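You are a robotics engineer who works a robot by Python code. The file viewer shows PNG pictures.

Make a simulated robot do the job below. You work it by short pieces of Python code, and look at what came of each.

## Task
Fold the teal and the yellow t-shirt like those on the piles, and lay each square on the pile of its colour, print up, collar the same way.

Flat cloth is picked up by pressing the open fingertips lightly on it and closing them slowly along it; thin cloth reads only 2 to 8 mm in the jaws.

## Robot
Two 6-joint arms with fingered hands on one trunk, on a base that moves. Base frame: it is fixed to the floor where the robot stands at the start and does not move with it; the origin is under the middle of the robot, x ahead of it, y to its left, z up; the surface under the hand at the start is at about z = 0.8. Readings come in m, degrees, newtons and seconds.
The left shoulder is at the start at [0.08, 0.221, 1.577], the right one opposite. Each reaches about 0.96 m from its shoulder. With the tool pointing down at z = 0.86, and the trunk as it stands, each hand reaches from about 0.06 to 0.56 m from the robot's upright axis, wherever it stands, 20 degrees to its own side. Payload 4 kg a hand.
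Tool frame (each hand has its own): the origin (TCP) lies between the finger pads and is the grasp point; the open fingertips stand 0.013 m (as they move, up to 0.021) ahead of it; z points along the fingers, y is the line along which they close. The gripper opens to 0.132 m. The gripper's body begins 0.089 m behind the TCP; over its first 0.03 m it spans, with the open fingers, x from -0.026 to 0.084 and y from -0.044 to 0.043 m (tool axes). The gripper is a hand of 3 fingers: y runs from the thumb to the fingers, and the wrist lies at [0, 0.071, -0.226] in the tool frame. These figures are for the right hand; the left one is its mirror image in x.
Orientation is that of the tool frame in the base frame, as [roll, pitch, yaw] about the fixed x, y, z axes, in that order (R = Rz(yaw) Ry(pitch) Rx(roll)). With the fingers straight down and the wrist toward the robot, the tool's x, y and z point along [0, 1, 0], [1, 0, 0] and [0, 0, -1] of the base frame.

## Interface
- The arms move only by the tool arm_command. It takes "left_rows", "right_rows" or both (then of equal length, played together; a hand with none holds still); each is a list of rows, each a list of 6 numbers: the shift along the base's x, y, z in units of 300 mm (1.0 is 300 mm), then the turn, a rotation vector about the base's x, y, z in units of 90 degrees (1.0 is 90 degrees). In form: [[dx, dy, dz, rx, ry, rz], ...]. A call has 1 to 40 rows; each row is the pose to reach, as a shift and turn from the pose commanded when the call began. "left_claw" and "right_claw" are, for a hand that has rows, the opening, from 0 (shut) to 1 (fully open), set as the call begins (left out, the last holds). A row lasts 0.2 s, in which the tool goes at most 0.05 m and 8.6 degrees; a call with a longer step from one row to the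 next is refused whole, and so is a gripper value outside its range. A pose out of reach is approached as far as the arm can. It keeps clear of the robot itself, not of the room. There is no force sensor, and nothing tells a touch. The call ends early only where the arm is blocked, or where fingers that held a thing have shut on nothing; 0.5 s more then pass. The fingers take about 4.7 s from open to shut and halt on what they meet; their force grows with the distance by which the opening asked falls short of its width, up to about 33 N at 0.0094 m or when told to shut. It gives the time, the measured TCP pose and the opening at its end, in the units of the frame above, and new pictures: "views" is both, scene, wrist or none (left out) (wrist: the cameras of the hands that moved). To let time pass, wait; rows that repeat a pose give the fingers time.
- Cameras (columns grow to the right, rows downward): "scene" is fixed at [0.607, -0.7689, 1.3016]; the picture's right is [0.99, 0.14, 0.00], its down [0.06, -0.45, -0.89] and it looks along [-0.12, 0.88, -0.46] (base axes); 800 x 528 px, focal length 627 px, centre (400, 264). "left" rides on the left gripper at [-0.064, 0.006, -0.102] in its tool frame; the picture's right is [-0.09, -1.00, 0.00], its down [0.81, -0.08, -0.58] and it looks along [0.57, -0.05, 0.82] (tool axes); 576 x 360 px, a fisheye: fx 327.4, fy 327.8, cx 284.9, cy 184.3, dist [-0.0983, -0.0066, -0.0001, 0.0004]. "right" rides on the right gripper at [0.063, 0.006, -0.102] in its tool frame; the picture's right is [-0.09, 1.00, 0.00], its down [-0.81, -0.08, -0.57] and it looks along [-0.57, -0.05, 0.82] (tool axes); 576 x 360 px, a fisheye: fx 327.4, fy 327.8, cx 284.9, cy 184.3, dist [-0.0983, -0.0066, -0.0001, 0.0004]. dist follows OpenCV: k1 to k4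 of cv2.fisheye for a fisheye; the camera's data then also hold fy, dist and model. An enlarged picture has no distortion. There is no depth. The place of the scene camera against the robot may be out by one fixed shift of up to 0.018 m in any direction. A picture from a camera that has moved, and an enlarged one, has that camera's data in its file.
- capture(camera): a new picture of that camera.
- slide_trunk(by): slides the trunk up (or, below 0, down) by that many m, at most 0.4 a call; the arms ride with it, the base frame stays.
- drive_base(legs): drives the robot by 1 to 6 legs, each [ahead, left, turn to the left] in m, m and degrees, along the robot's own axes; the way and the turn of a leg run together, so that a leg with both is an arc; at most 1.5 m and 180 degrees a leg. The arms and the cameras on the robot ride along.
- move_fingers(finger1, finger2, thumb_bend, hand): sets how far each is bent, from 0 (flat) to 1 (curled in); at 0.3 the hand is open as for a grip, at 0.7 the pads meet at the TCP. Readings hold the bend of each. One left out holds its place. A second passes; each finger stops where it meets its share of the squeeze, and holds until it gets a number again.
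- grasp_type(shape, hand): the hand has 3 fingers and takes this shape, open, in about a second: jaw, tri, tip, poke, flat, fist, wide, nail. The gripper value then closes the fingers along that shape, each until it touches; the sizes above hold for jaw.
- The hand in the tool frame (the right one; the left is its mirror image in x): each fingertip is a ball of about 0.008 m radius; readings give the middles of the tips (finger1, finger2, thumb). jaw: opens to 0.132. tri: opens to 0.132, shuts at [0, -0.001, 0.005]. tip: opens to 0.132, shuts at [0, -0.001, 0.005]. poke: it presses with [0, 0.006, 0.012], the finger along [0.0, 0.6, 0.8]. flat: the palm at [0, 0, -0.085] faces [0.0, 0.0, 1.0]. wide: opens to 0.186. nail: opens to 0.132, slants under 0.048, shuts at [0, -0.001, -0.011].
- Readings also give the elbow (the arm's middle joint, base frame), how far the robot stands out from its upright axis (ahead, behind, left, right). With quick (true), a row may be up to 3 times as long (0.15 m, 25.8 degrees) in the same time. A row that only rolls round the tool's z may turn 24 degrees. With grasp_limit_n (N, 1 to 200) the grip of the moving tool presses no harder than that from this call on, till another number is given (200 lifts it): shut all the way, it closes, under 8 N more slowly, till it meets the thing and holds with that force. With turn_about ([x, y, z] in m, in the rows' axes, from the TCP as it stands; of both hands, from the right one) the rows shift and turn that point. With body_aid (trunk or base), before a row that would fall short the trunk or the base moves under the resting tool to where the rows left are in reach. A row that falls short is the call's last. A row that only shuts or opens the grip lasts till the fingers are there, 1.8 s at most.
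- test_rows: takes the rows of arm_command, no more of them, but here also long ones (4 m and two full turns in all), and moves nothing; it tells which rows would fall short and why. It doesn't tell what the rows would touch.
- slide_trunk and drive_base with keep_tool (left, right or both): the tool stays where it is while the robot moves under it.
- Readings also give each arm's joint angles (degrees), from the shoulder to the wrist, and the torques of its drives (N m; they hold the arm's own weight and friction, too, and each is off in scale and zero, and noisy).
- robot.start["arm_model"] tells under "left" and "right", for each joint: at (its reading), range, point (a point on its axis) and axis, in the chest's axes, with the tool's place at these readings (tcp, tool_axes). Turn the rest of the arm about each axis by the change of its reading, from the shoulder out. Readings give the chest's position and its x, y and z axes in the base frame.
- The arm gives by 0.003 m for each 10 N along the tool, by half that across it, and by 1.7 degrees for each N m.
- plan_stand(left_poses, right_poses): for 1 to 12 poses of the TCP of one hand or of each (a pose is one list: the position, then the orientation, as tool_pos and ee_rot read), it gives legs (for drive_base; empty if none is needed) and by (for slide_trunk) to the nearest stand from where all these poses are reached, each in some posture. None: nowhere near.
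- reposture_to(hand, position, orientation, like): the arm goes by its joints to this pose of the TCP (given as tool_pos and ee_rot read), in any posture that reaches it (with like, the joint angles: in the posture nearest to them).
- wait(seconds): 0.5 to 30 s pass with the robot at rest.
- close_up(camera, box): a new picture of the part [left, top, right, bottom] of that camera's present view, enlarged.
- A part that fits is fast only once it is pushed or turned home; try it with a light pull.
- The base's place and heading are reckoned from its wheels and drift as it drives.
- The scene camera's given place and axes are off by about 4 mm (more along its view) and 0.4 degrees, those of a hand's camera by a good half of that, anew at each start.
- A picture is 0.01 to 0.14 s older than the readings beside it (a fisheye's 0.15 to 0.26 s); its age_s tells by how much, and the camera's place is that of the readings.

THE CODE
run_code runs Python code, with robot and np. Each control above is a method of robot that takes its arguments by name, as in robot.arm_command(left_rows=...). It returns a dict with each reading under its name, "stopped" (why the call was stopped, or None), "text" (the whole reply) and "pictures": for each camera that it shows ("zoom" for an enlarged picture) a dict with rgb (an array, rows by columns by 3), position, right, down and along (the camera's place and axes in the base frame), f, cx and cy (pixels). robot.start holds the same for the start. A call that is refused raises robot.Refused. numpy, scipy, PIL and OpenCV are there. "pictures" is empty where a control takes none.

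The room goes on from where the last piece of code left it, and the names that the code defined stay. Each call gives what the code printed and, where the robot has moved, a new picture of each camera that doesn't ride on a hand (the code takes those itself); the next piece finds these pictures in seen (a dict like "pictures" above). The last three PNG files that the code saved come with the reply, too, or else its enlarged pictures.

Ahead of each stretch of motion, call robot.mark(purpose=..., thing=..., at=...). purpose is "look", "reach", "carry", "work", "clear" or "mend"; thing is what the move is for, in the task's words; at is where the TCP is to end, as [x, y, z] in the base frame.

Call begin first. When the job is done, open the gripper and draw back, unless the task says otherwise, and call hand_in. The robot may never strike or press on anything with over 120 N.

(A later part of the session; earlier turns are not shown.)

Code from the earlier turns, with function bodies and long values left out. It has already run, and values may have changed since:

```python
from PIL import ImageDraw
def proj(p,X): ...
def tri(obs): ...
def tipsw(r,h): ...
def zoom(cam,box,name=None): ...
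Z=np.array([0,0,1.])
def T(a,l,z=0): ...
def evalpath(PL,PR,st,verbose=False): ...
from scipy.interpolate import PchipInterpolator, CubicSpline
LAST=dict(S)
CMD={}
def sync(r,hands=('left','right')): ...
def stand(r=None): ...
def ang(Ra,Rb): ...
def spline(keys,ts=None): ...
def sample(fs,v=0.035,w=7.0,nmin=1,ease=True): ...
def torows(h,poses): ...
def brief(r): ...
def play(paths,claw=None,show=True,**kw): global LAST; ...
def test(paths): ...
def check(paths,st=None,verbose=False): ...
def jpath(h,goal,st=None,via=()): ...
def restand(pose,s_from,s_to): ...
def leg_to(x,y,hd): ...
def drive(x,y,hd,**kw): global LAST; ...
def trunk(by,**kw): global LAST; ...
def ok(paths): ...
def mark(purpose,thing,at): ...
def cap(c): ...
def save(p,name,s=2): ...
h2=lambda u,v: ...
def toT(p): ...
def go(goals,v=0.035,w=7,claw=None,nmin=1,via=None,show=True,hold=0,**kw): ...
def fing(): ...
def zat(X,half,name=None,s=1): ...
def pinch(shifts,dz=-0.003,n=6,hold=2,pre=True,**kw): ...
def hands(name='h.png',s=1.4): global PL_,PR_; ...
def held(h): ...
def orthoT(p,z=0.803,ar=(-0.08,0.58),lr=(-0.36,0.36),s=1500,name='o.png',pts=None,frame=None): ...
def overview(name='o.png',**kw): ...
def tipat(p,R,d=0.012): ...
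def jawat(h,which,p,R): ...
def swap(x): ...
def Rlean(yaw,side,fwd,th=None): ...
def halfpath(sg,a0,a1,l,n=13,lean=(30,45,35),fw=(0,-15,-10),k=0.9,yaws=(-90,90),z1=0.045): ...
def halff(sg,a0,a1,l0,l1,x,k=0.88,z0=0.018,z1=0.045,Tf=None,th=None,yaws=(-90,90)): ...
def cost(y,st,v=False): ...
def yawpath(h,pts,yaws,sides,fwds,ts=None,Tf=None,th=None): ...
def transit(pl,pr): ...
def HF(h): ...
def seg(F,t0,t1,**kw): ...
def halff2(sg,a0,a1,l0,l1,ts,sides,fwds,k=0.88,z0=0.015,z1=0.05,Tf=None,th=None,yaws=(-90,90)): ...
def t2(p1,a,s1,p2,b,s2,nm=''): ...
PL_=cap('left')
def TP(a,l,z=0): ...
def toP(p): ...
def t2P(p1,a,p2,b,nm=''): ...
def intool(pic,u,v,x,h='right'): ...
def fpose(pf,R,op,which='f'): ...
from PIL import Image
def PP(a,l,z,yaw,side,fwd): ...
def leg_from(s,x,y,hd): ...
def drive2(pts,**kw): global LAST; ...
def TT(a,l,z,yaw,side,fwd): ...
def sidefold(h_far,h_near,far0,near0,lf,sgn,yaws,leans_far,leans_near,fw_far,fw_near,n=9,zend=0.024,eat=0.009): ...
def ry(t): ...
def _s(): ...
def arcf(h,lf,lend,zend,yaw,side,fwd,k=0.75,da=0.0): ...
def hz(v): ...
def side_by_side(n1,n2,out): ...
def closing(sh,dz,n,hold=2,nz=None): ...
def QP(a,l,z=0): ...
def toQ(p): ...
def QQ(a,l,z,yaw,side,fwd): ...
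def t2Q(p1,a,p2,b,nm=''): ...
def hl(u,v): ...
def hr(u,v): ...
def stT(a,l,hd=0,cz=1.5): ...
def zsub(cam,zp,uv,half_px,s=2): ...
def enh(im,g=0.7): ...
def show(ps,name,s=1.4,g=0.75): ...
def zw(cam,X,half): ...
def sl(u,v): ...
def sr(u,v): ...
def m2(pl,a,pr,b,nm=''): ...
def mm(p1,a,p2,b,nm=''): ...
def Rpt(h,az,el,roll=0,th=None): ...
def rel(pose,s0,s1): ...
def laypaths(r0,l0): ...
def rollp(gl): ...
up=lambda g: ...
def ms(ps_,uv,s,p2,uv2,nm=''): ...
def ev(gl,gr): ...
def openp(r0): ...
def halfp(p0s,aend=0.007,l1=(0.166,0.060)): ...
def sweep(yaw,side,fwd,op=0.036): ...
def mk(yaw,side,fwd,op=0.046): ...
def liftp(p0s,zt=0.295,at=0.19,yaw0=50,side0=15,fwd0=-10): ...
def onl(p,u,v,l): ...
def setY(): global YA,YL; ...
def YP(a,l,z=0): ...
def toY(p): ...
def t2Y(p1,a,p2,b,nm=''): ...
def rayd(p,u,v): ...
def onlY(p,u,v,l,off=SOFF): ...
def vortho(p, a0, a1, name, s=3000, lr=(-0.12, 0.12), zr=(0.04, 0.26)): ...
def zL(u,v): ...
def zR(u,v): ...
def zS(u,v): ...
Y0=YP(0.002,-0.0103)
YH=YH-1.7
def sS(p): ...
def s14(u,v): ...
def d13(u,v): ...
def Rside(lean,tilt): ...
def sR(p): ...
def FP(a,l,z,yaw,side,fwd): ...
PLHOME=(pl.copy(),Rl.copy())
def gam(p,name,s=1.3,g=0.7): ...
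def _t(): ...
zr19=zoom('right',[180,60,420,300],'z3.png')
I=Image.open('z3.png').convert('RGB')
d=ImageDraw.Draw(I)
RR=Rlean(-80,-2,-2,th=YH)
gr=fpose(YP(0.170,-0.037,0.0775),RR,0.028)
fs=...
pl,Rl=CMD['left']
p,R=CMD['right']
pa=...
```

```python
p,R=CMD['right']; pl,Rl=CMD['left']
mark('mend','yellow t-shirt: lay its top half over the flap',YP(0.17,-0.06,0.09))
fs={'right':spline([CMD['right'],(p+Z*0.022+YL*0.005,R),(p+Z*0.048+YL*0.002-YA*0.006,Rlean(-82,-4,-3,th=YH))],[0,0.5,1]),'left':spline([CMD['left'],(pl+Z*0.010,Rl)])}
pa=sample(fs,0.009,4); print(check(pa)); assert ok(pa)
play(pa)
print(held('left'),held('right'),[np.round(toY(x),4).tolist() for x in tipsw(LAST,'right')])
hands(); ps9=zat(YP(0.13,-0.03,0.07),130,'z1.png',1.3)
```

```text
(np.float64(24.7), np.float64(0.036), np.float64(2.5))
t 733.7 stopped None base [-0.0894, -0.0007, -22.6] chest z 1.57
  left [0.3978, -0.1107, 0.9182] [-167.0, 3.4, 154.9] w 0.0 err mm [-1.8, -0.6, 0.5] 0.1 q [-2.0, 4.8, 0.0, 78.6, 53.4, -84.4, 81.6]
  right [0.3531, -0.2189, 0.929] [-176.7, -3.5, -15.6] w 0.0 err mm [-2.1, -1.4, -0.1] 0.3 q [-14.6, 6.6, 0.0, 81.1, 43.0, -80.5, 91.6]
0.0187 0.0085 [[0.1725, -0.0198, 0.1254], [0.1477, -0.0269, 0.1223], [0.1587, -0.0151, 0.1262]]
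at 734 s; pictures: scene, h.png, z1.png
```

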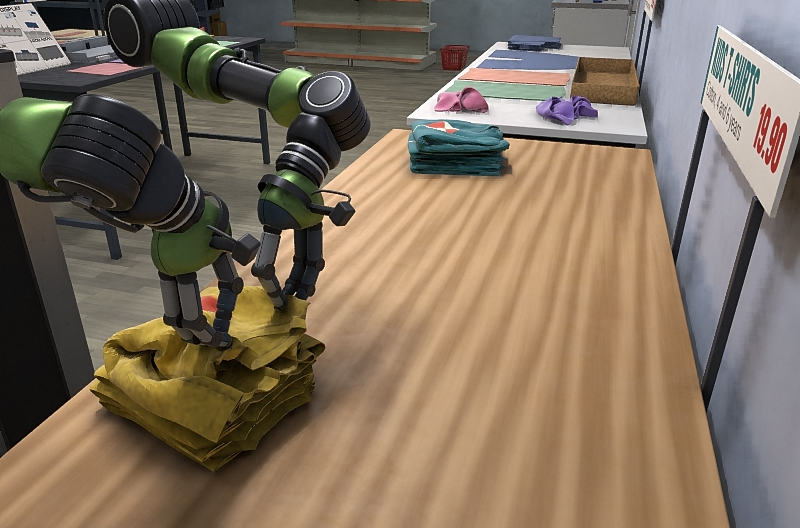

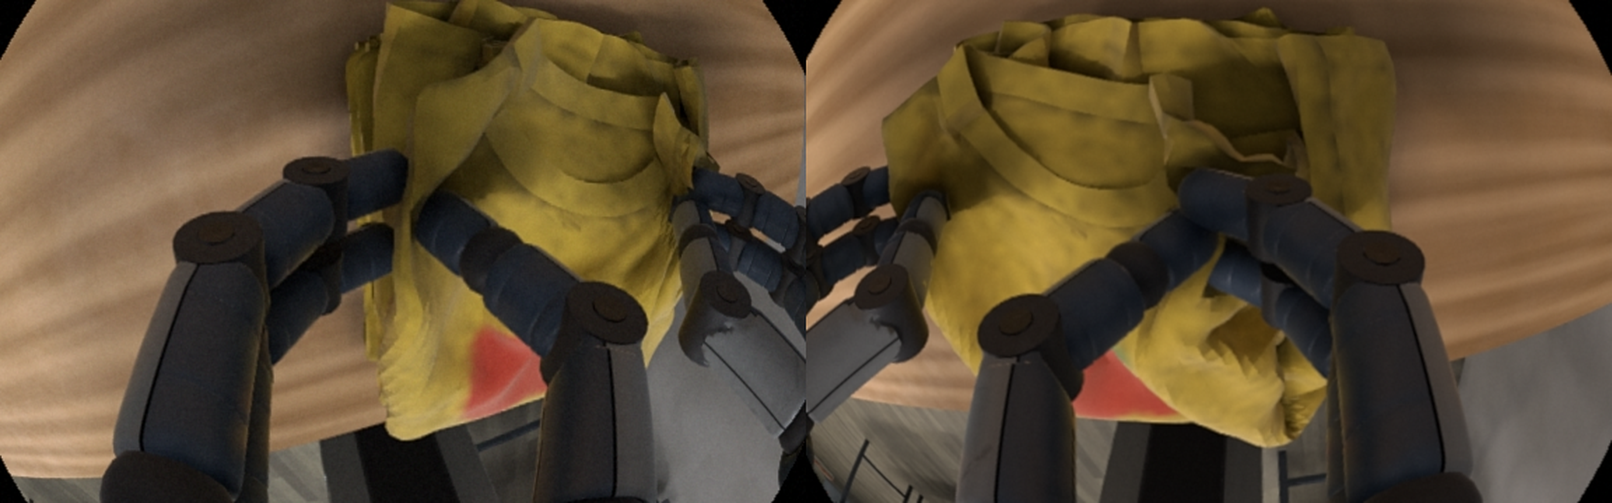

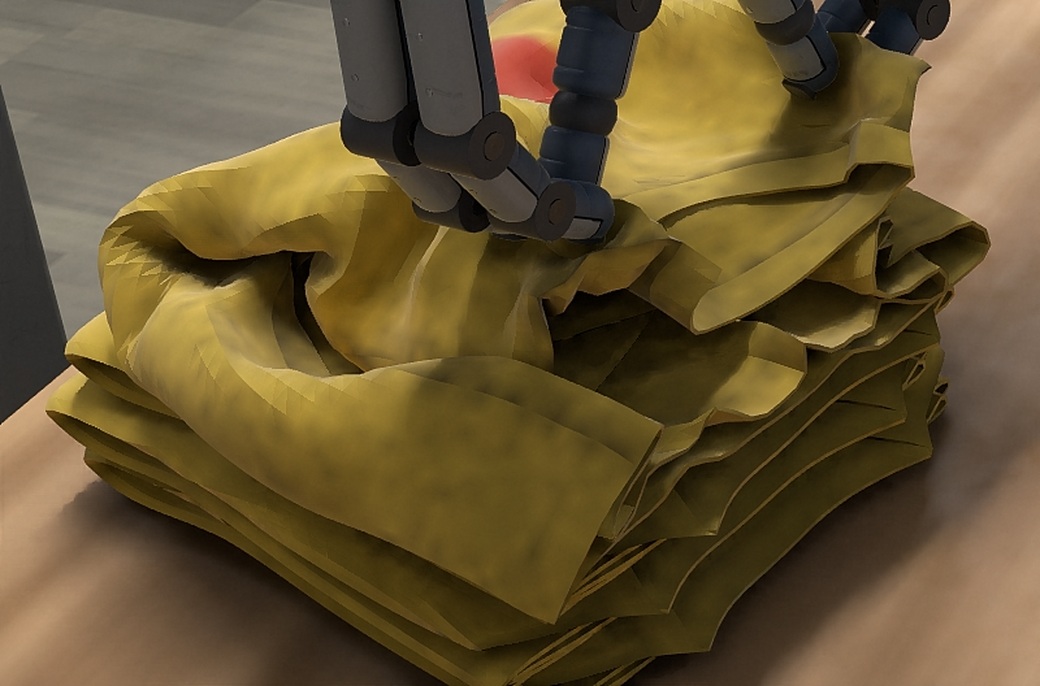

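```python
print(np.round(toY(PLHOME[0]),3),np.round(toY(CMD['left'][0]),3))
fs={'right':spline([CMD['right'],FP(0.166,-0.048,0.124,-85,-6,-3),FP(0.171,-0.061,0.110,-87,-8,-3),FP(0.172,-0.062,0.091,-88,-10,-3)],[0,0.4,0.7,1]),
    'left':spline([CMD['left'],(YP(0.160,0.082,0.112),Rlean(88,11,-3,th=YH)),(YP(0.161,0.078,0.104),Rlean(88,11,-3,th=YH)),(YP(0.161,0.077,0.094),Rlean(88,12,-3,th=YH))],[0,0.4,0.7,1])}
pa=sample(fs,0.008,4); print(len(pa['left']),check(pa)); assert ok(pa)
play(pa)
print(held('left'),held('right'),[np.round(toY(x),4).tolist() for h in ('left','right') for x in tipsw(LAST,h)])
hands(); ps9=zat(YP(0.11,-0.01,0.05),150,'z1.png',1.3)
```

```text
[0.159 0.078 0.1  ] [0.159 0.1   0.118]
11 (np.float64(24.9), np.float64(0.045), np.float64(1.9))
t 736.3 stopped None base [-0.0894, -0.0007, -22.6] chest z 1.57
  left [0.3912, -0.1329, 0.8943] [-168.3, 3.5, 154.7] w 0.0 err mm [-1.6, -1.0, 0.3] 0.3 q [-5.8, 6.4, 0.0, 73.1, 52.9, -78.9, 80.6]
  right [0.3456, -0.2659, 0.8965] [-170.3, -3.3, -21.9] w 0.0 err mm [-1.5, -1.4, 0.6] 0.3 q [-5.1, 6.8, 0.0, 73.5, 50.7, -78.3, 82.8]
0.0183 0.0079 [[0.1723, 0.0777, 0.0883], [0.1484, 0.0805, 0.0875], [0.1598, 0.0612, 0.0918], [0.1841, -0.0668, 0.0926], [0.1595, -0.0699, 0.09], [0.1708, -0.0609, 0.0941]]
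at 736 s; pictures: scene, h.png, z1.png
```

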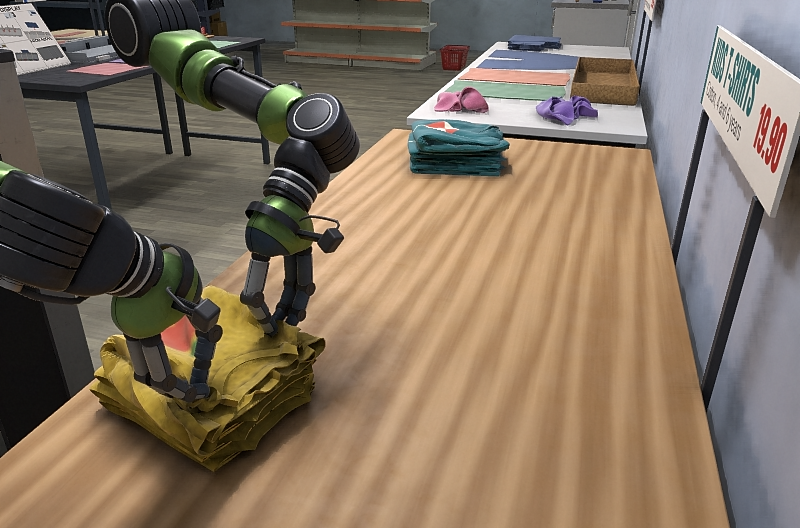

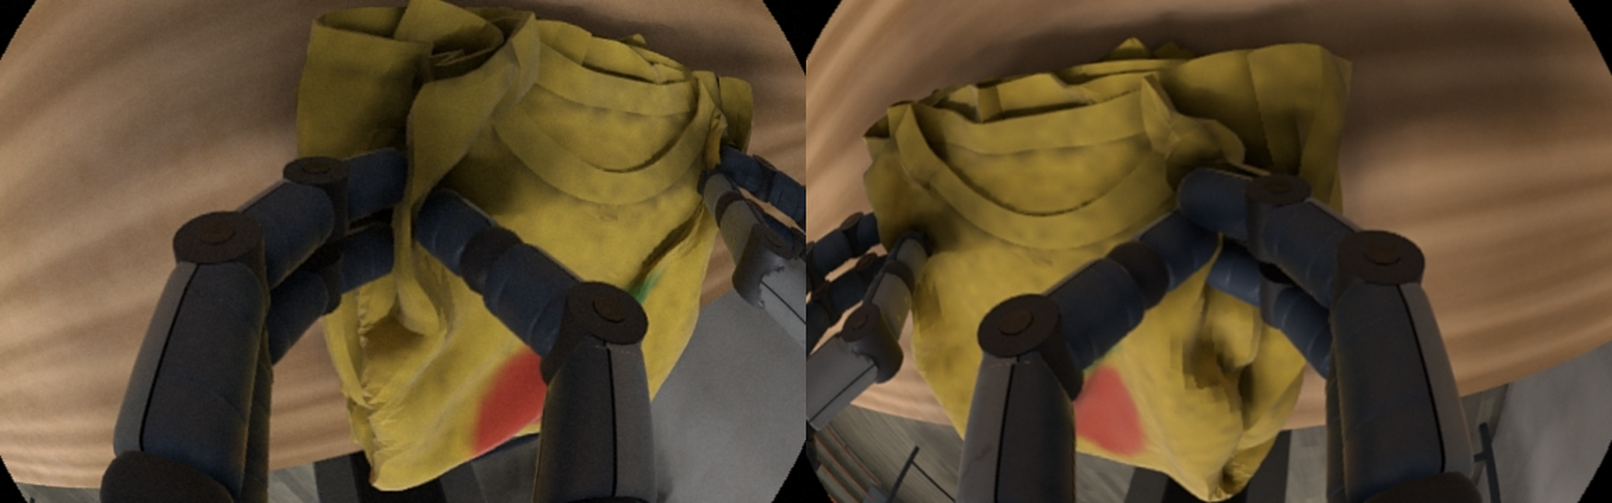

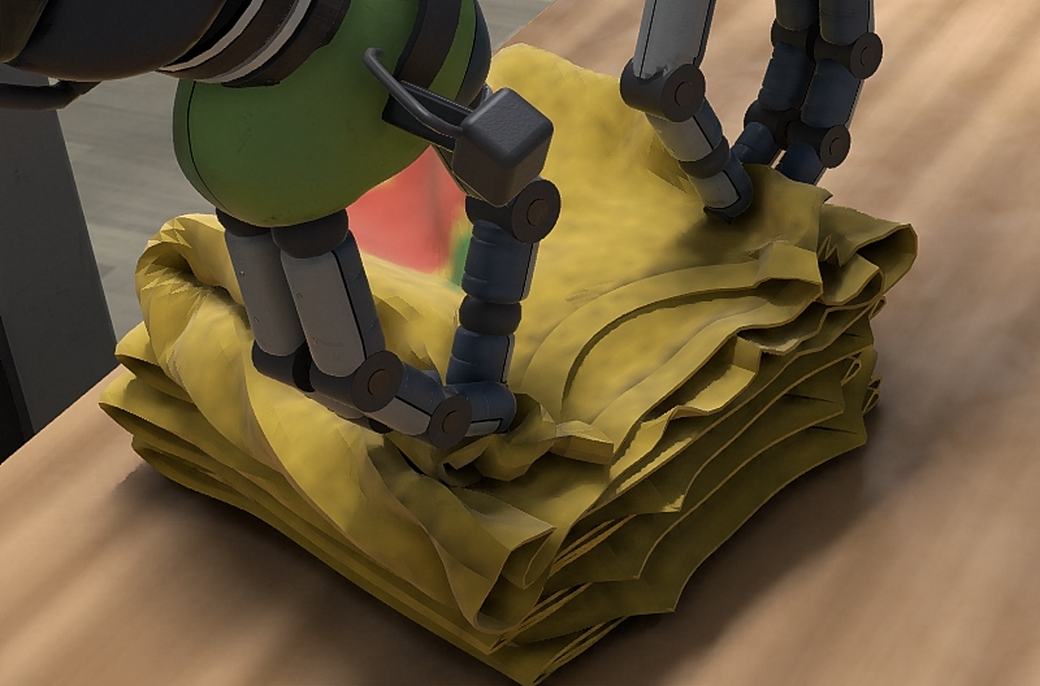

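```python
ps10=zat(YP(0.17,-0.085,0.065),65,'z1.png',1.3); zr19=zoom('right',[220,10,420,210],'z3.png'); gam(zr19,'z3.png',g=0.7)
p9=sR(ps9)
for nm,s_,r_ in (('seam corner',(553,530),(1320,45)),('fold',(482,625),(1352,62)),('R neck',(610,462),(1152,75)),('L neck',(822,290),(905,105)),('L hem',(916,235),(866,135))):
    X,e=tri([(p9,*d13(*s_)),(PR_,*hr(*r_))]); print(nm,np.round(toY(X),4),e)
pile=[YP(a,l,0.08) for a,l in ((0,0.086),(0,-0.086),(0.192,0.088),(0.192,-0.088),(0.224,0.05),(0.224,-0.05))]
orthoT(PL_,z=0.88,ar=(-0.03,0.25),lr=(-0.13,0.13),s=2300,name='o1.png',frame=(Y0,YA,YL),pts=pile)
orthoT(PR_,z=0.88,ar=(-0.03,0.25),lr=(-0.13,0.13),s=2300,name='o2.png',frame=(Y0,YA,YL),pts=pile)
side_by_side('o1.png','o2.png','oo.png'); gam(ps10,'z12.png',g=0.8); gam(zr19,'z32.png',g=0.7)
```

```text
seam corner [ 0.2237 -0.0896  0.0808] [0.0068 0.0068]
fold [ 0.2131 -0.1056  0.0526] [0.0021 0.0021]
R neck [ 0.2093 -0.0451  0.0683] [0.0008 0.0008]
L neck [0.2162 0.0521 0.0792] [0.0014 0.0014]
L hem [0.2057 0.1162 0.0604] [0.0007 0.0007]
at 736 s; pictures: oo.png, z12.png, z32.png
```

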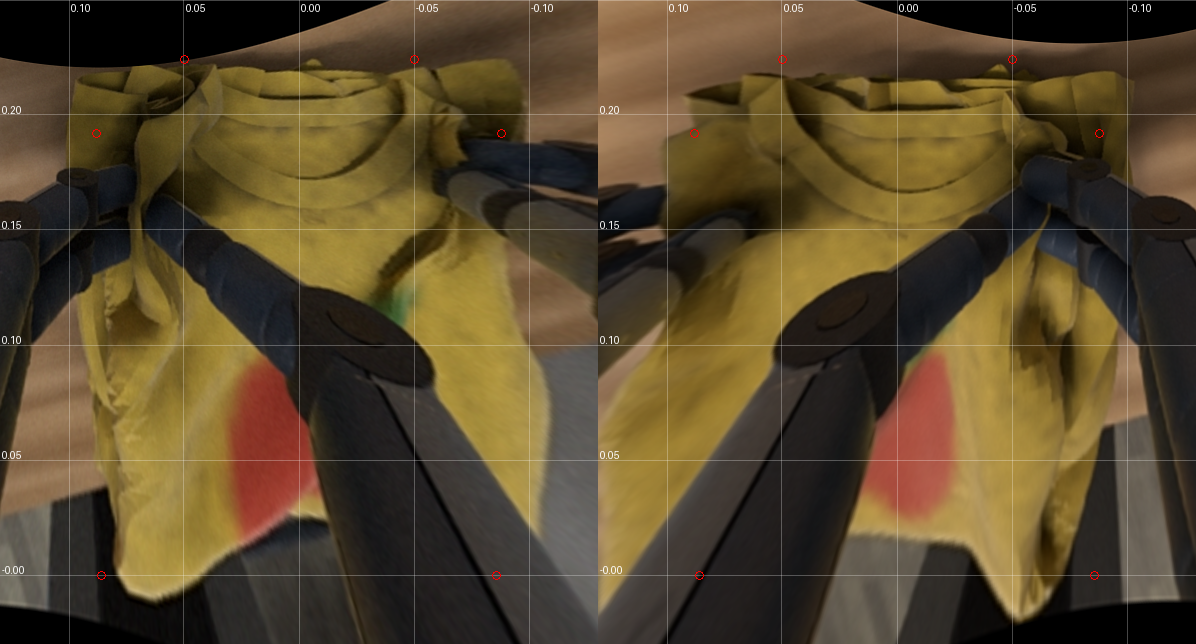

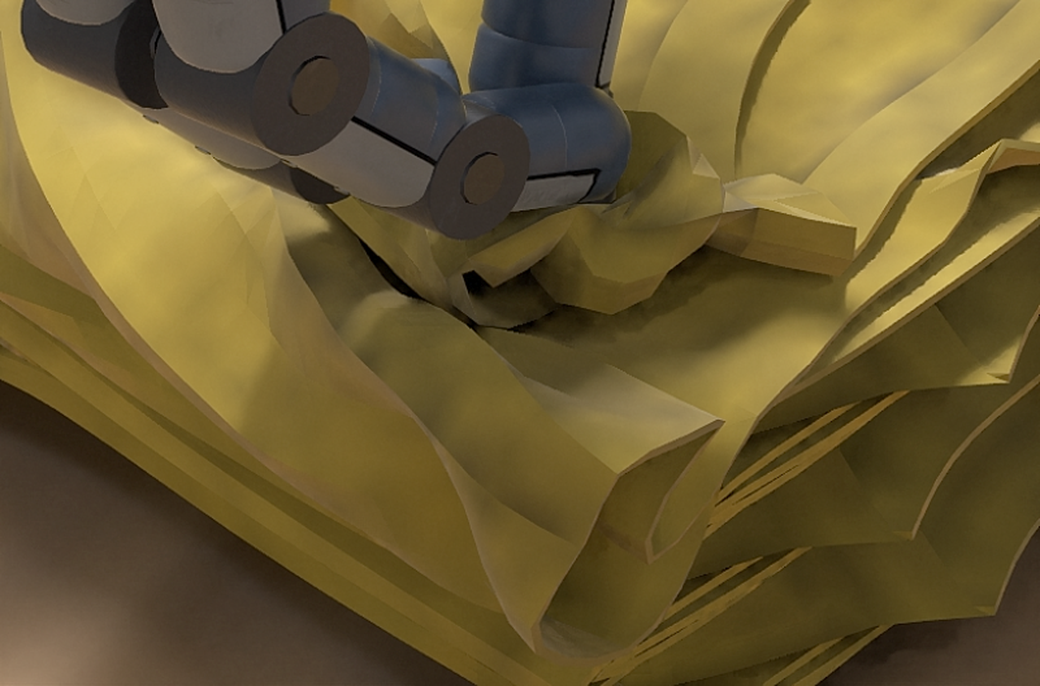

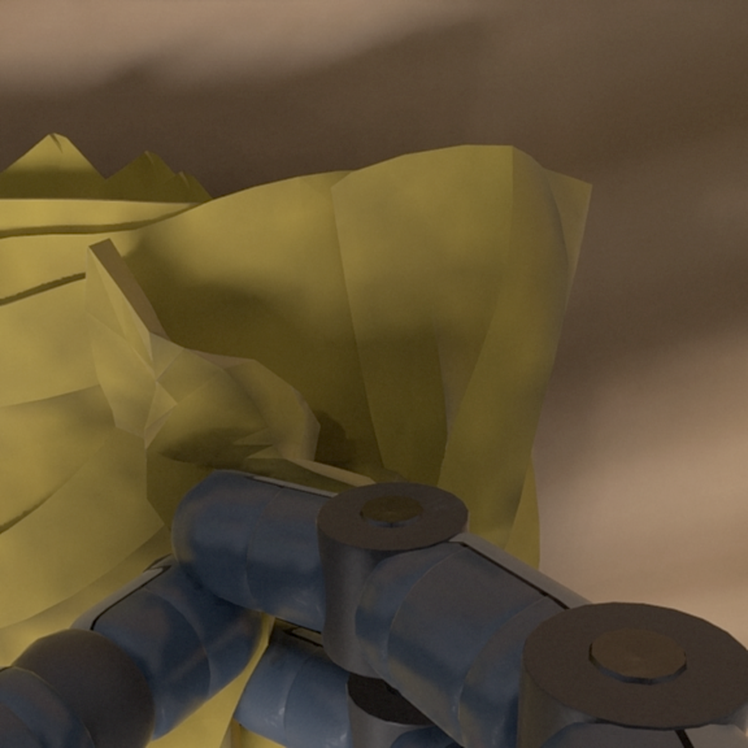

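```python
p9=sR(ps9)
for l in (-0.06,-0.075): print('fold R extreme',np.round(onlY(p9,137/1.3,272/1.3,l,off=np.zeros(3)),3))
print('pile fold R',np.round(onlY(p9,116/1.3,350/1.3,-0.083,off=np.zeros(3)),3))
def _t():
    p,R=CMD['left']; t0=toY(p+R@np.array([0,-0.0095,0.004]))
    keys=[0,3,8,10,14]
    th=np.array([t0,t0+[0.004,0.001,0],[0.168,0.083,0.089],[0.168,0.088,0.103],[0.155,0.095,0.150]])
    ori=np.array([[88,12,-3],[88,8,-3],[88,1,-3],[87,3,-4],[82,14,-10]],float)
    ft=PchipInterpolator(keys,th); fo=PchipInterpolator(keys,ori)
    L_=[fpose(YP(*ft(i)),Rlean(*fo(i),th=YH),min(0.022,0.001+0.0056*max(i-0.5,0)),'t') for i in range(1,15)]
    pr,Rr=CMD['right']
    return {'left':L_,'right':[(pr+YA*0.004*min(i/3,1),Rr) for i in range(1,15)]}
pa=_t(); print(check(pa)); assert ok(pa)
mark('clear','yellow t-shirt: left shoulder',pa['left'][-1][0])
play(pa,claw={'left':0.022})
print(held('right'))
hands(); ps9=zat(YP(0.11,-0.01,0.05),150,'z1.png',1.3)
```

```text
fold R extreme [-0.001 -0.06   0.072]
fold R extreme [ 0.026 -0.075  0.091]
pile fold R [ 0.015 -0.083  0.059]
(np.float64(23.8), np.float64(0.072), np.float64(4.0))
t 739.7 stopped None base [-0.0894, -0.0007, -22.6] chest z 1.57
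  left [0.4037, -0.096, 0.95] [-167.3, 11.7, 149.8] w 0.0239 err mm [-1.1, -0.6, 0.5] 0.1 q [0.7, 1.0, 0.0, 87.9, 53.6, -88.9, 74.6]
  right [0.3491, -0.2672, 0.8963] [-170.4, -3.3, -21.8] w 0.0 err mm [-1.7, -1.1, 0.4] 0.3 q [-5.0, 7.5, 0.0, 72.6, 50.7, -78.2, 82.6]
0.0075
at 740 s; pictures: scene, h.png, z1.png
```

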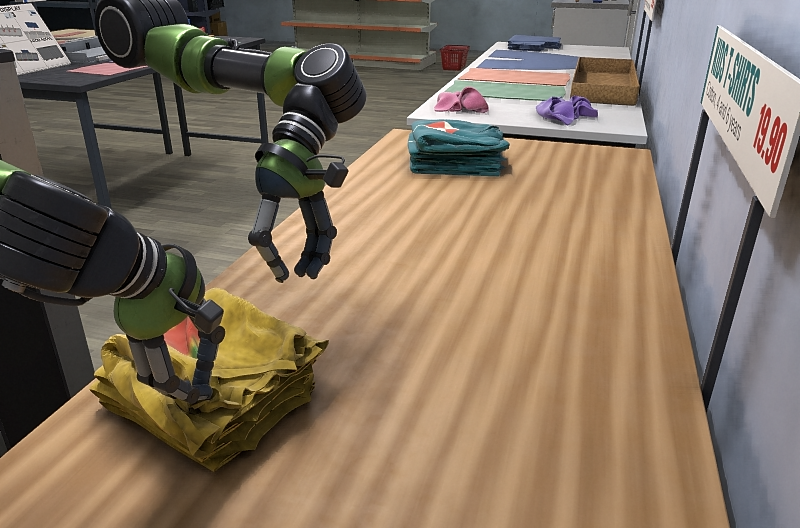

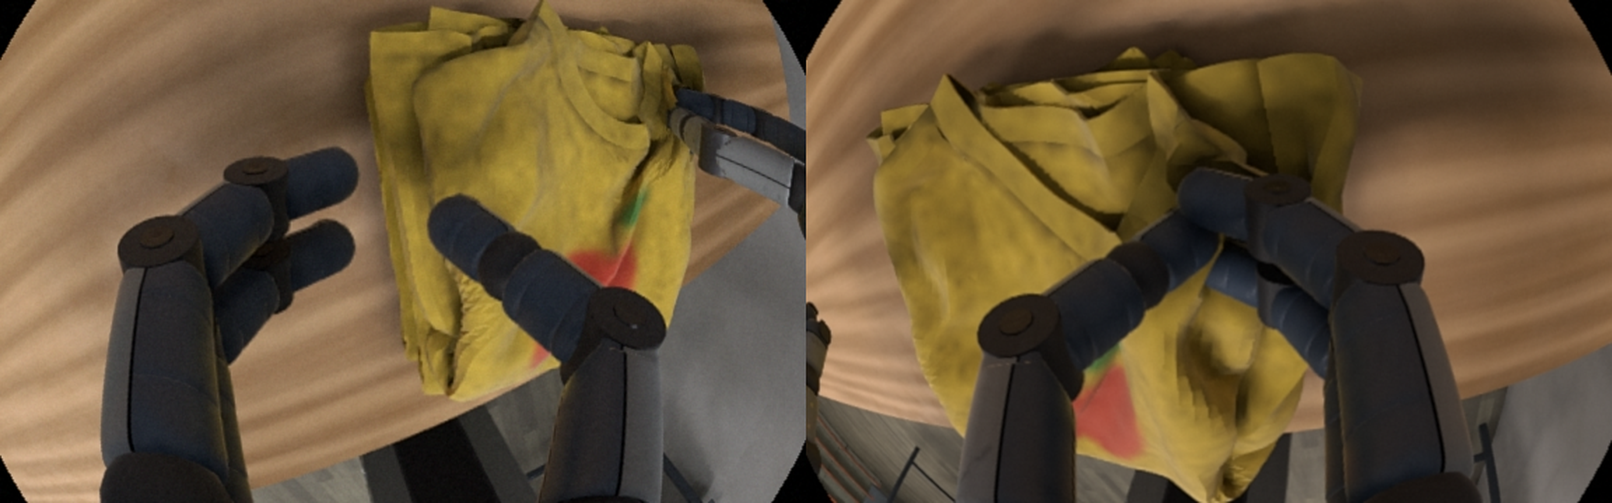

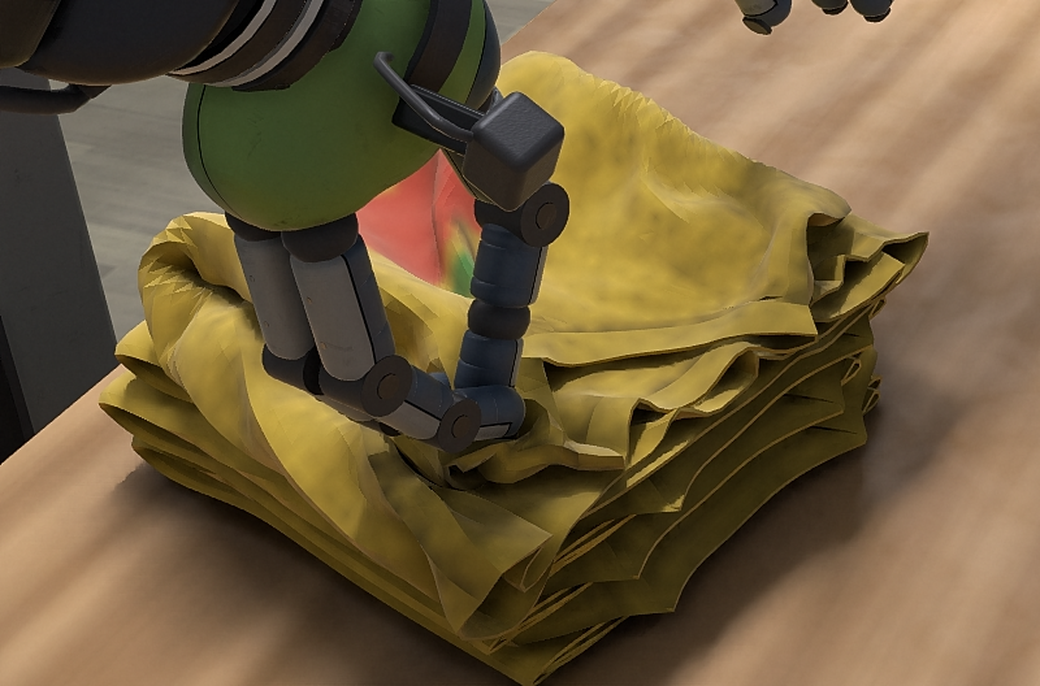

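```python
def _t():
    p,R=CMD['right']; f0=toY(p+R@np.array([0,0.006,0.005]))
    keys=[0,4,7,11]
    pts=np.array([f0,f0+[0,-0.002,0.003],f0+[0.001,-0.004,0.016],f0+[-0.004,-0.012,0.048]])
    ori=np.array([(-88,-10,-3),(-88,-8,-3),(-88,-5,-3),(-86,-6,-6)],float)
    fp=PchipInterpolator(keys,pts); fo=PchipInterpolator(keys,ori)
    return {'right':[fpose(YP(*fp(i)),Rlean(*fo(i),th=YH),min(0.02,-0.006+0.0056*i)) for i in range(1,12)]}
pa=_t(); n=len(pa['right']); print(np.round(toY(pa['right'][0][0]-CMD['right'][0]+Y0),4),evalpath([CMD['left']]*n,pa['right'],stand())); assert ok(pa)
mark('clear','yellow t-shirt: right shoulder',pa['right'][-1][0])
play(pa,claw={'right':0.02})
hands(); ps9=zat(YP(0.11,-0.01,0.05),150,'z1.png',1.3)
```

```text
[-0.0001  0.0014  0.0005] (np.float64(23.8), np.float64(0.103), np.float64(2.9))
t 742.4 stopped None base [-0.0894, -0.0007, -22.6] chest z 1.57
  left [0.4035, -0.0961, 0.9499] [-167.3, 11.7, 149.8] w 0.0236 err mm [-1.3, -0.7, 0.4] 0.1 q [0.7, 1.0, 0.0, 87.9, 53.5, -88.9, 74.7]
  right [0.3446, -0.2646, 0.9452] [-174.6, -6.6, -19.9] w 0.0194 err mm [-1.4, -0.9, 0.5] 0.3 q [-7.5, 3.6, 0.0, 86.8, 45.2, -82.2, 89.0]
at 742 s; pictures: scene, h.png, z1.png
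```

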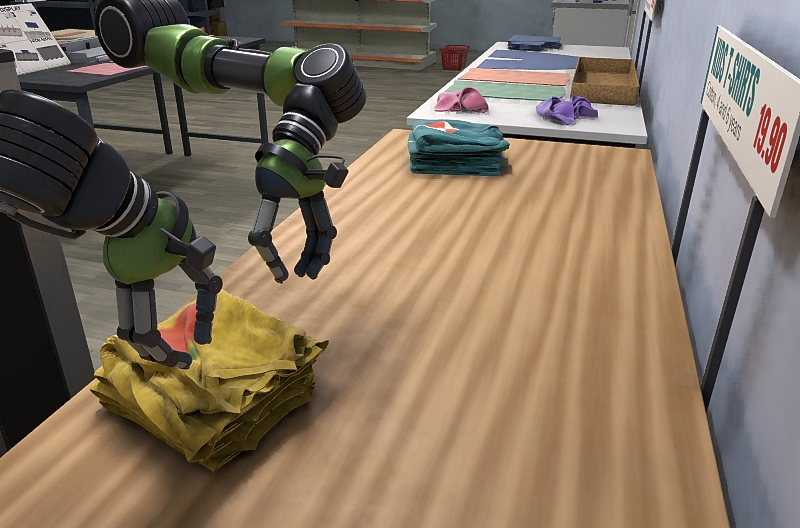

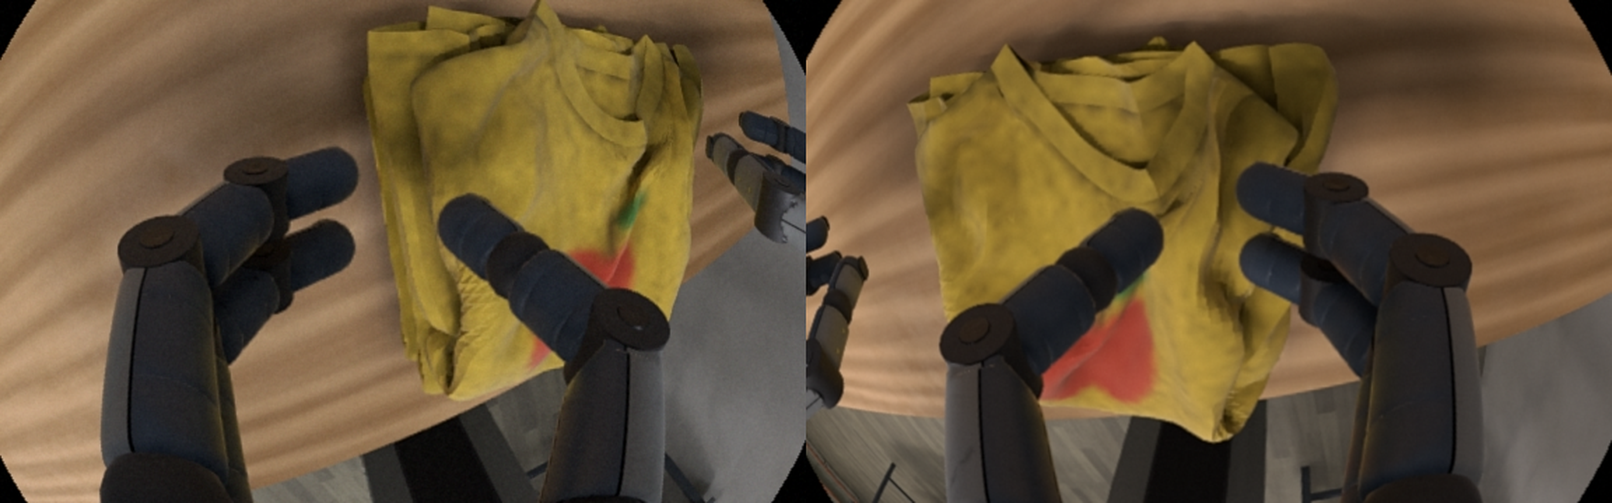

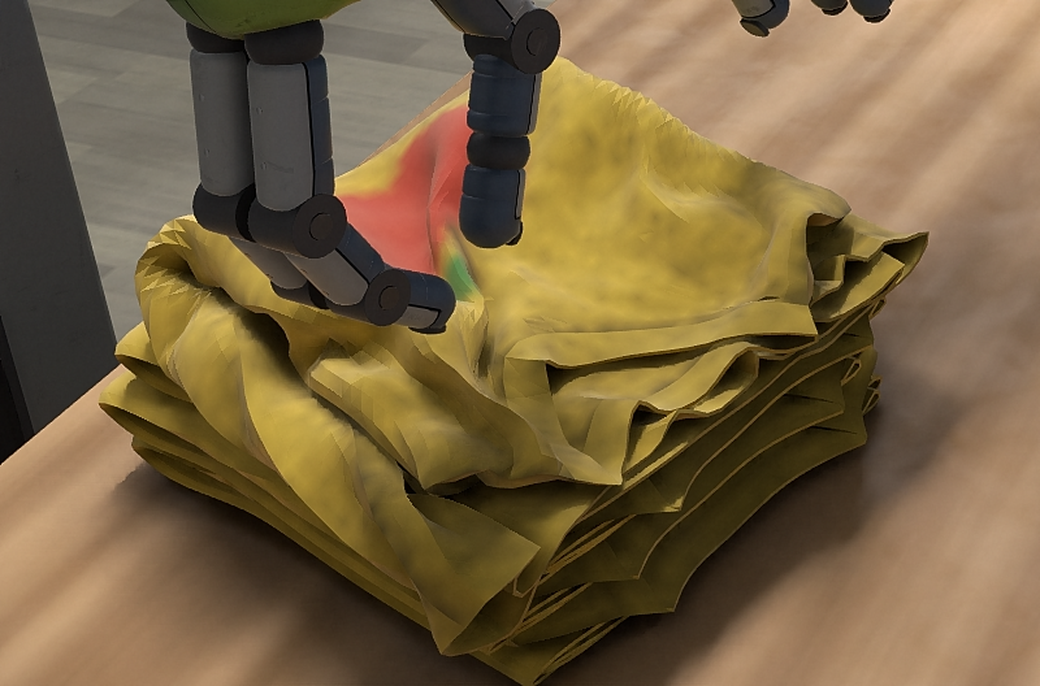

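```python
p9=sR(ps9)
zl14=zoom('left',[250,0,520,300],'z2.png'); zr14=zoom('right',[60,15,390,330],'z3.png')
gam(zl14,'z2.png',1.3,0.9); gam(zr14,'z3.png',1.3,0.9); side_by_side('z2.png','z3.png','zz.png')
for nm,s_,l_,r_ in (('L hem',(928,235),(368,31),(908,101)),('L neck',(815,332),(543,0),(1006,44)),('R neck',(620,482),(646,37),(1194,41)),('collar V',(549,364),(645,124),(1148,171)),('R seam',(541,546),None,(1272,45)),('R hem fold',(445,652),None,(1337,70)),('fold L top',(555,57),(452,398),None),('fold R top',(180,218),None,(1218,440)),('L shoulder',(848,210),(413,85),(920,135)),('leaf',(458,268),(633,210),None)):
    obs=[(p9,*d13(*s_))]+([(PL_,*hl(*l_))] if l_ else [])+([(PR_,*hr(*r_))] if r_ else [])
    X,e=tri(obs); print(nm,np.round(toY(X),3),e)
orthoT(PL_,z=0.88,ar=(-0.03,0.25),lr=(-0.13,0.13),s=2300,name='o1.png',frame=(Y0,YA,YL),pts=pile)
orthoT(PR_,z=0.88,ar=(-0.03,0.25),lr=(-0.13,0.13),s=2300,name='o2.png',frame=(Y0,YA,YL),pts=pile)
orthoT(p9,z=0.88,ar=(-0.03,0.25),lr=(-0.13,0.13),s=2300,name='o3.png',frame=(Y0,YA,YL),pts=pile)
side_by_side('o1.png','o2.png','oo.png'); side_by_side('oo.png','o3.png','ooo.png')
Image.open('ooo.png').save('oo2.png'); Image.open('zz.png').save('zz2.png')
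pst=zat(T(0.1,0.58,0.05),62,'z12.png',1.3)
```

```text
L hem [0.215 0.106 0.069] [0.0038 0.0022 0.0042]
L neck [0.23  0.027 0.081] [0.0027 0.0018 0.0035]
R neck [ 0.221 -0.052  0.071] [0.0011 0.0019 0.0028]
collar V [ 0.171 -0.034  0.085] [0.0036 0.0013 0.0042]
R seam [ 0.217 -0.083  0.067] [0.0014 0.0014]
R hem fold [ 0.207 -0.114  0.045] [0.0011 0.0011]
fold L top [0.055 0.087 0.107] [0.003 0.003]
fold R top [ 0.041 -0.064  0.112] [0.0004 0.0004]
L shoulder [0.192 0.09  0.079] [0.0033 0.0017 0.0018]
leaf [ 0.126 -0.022  0.096] [0.0026 0.0026]
at 742 s; pictures: oo2.png, zz2.png, z12.png
```

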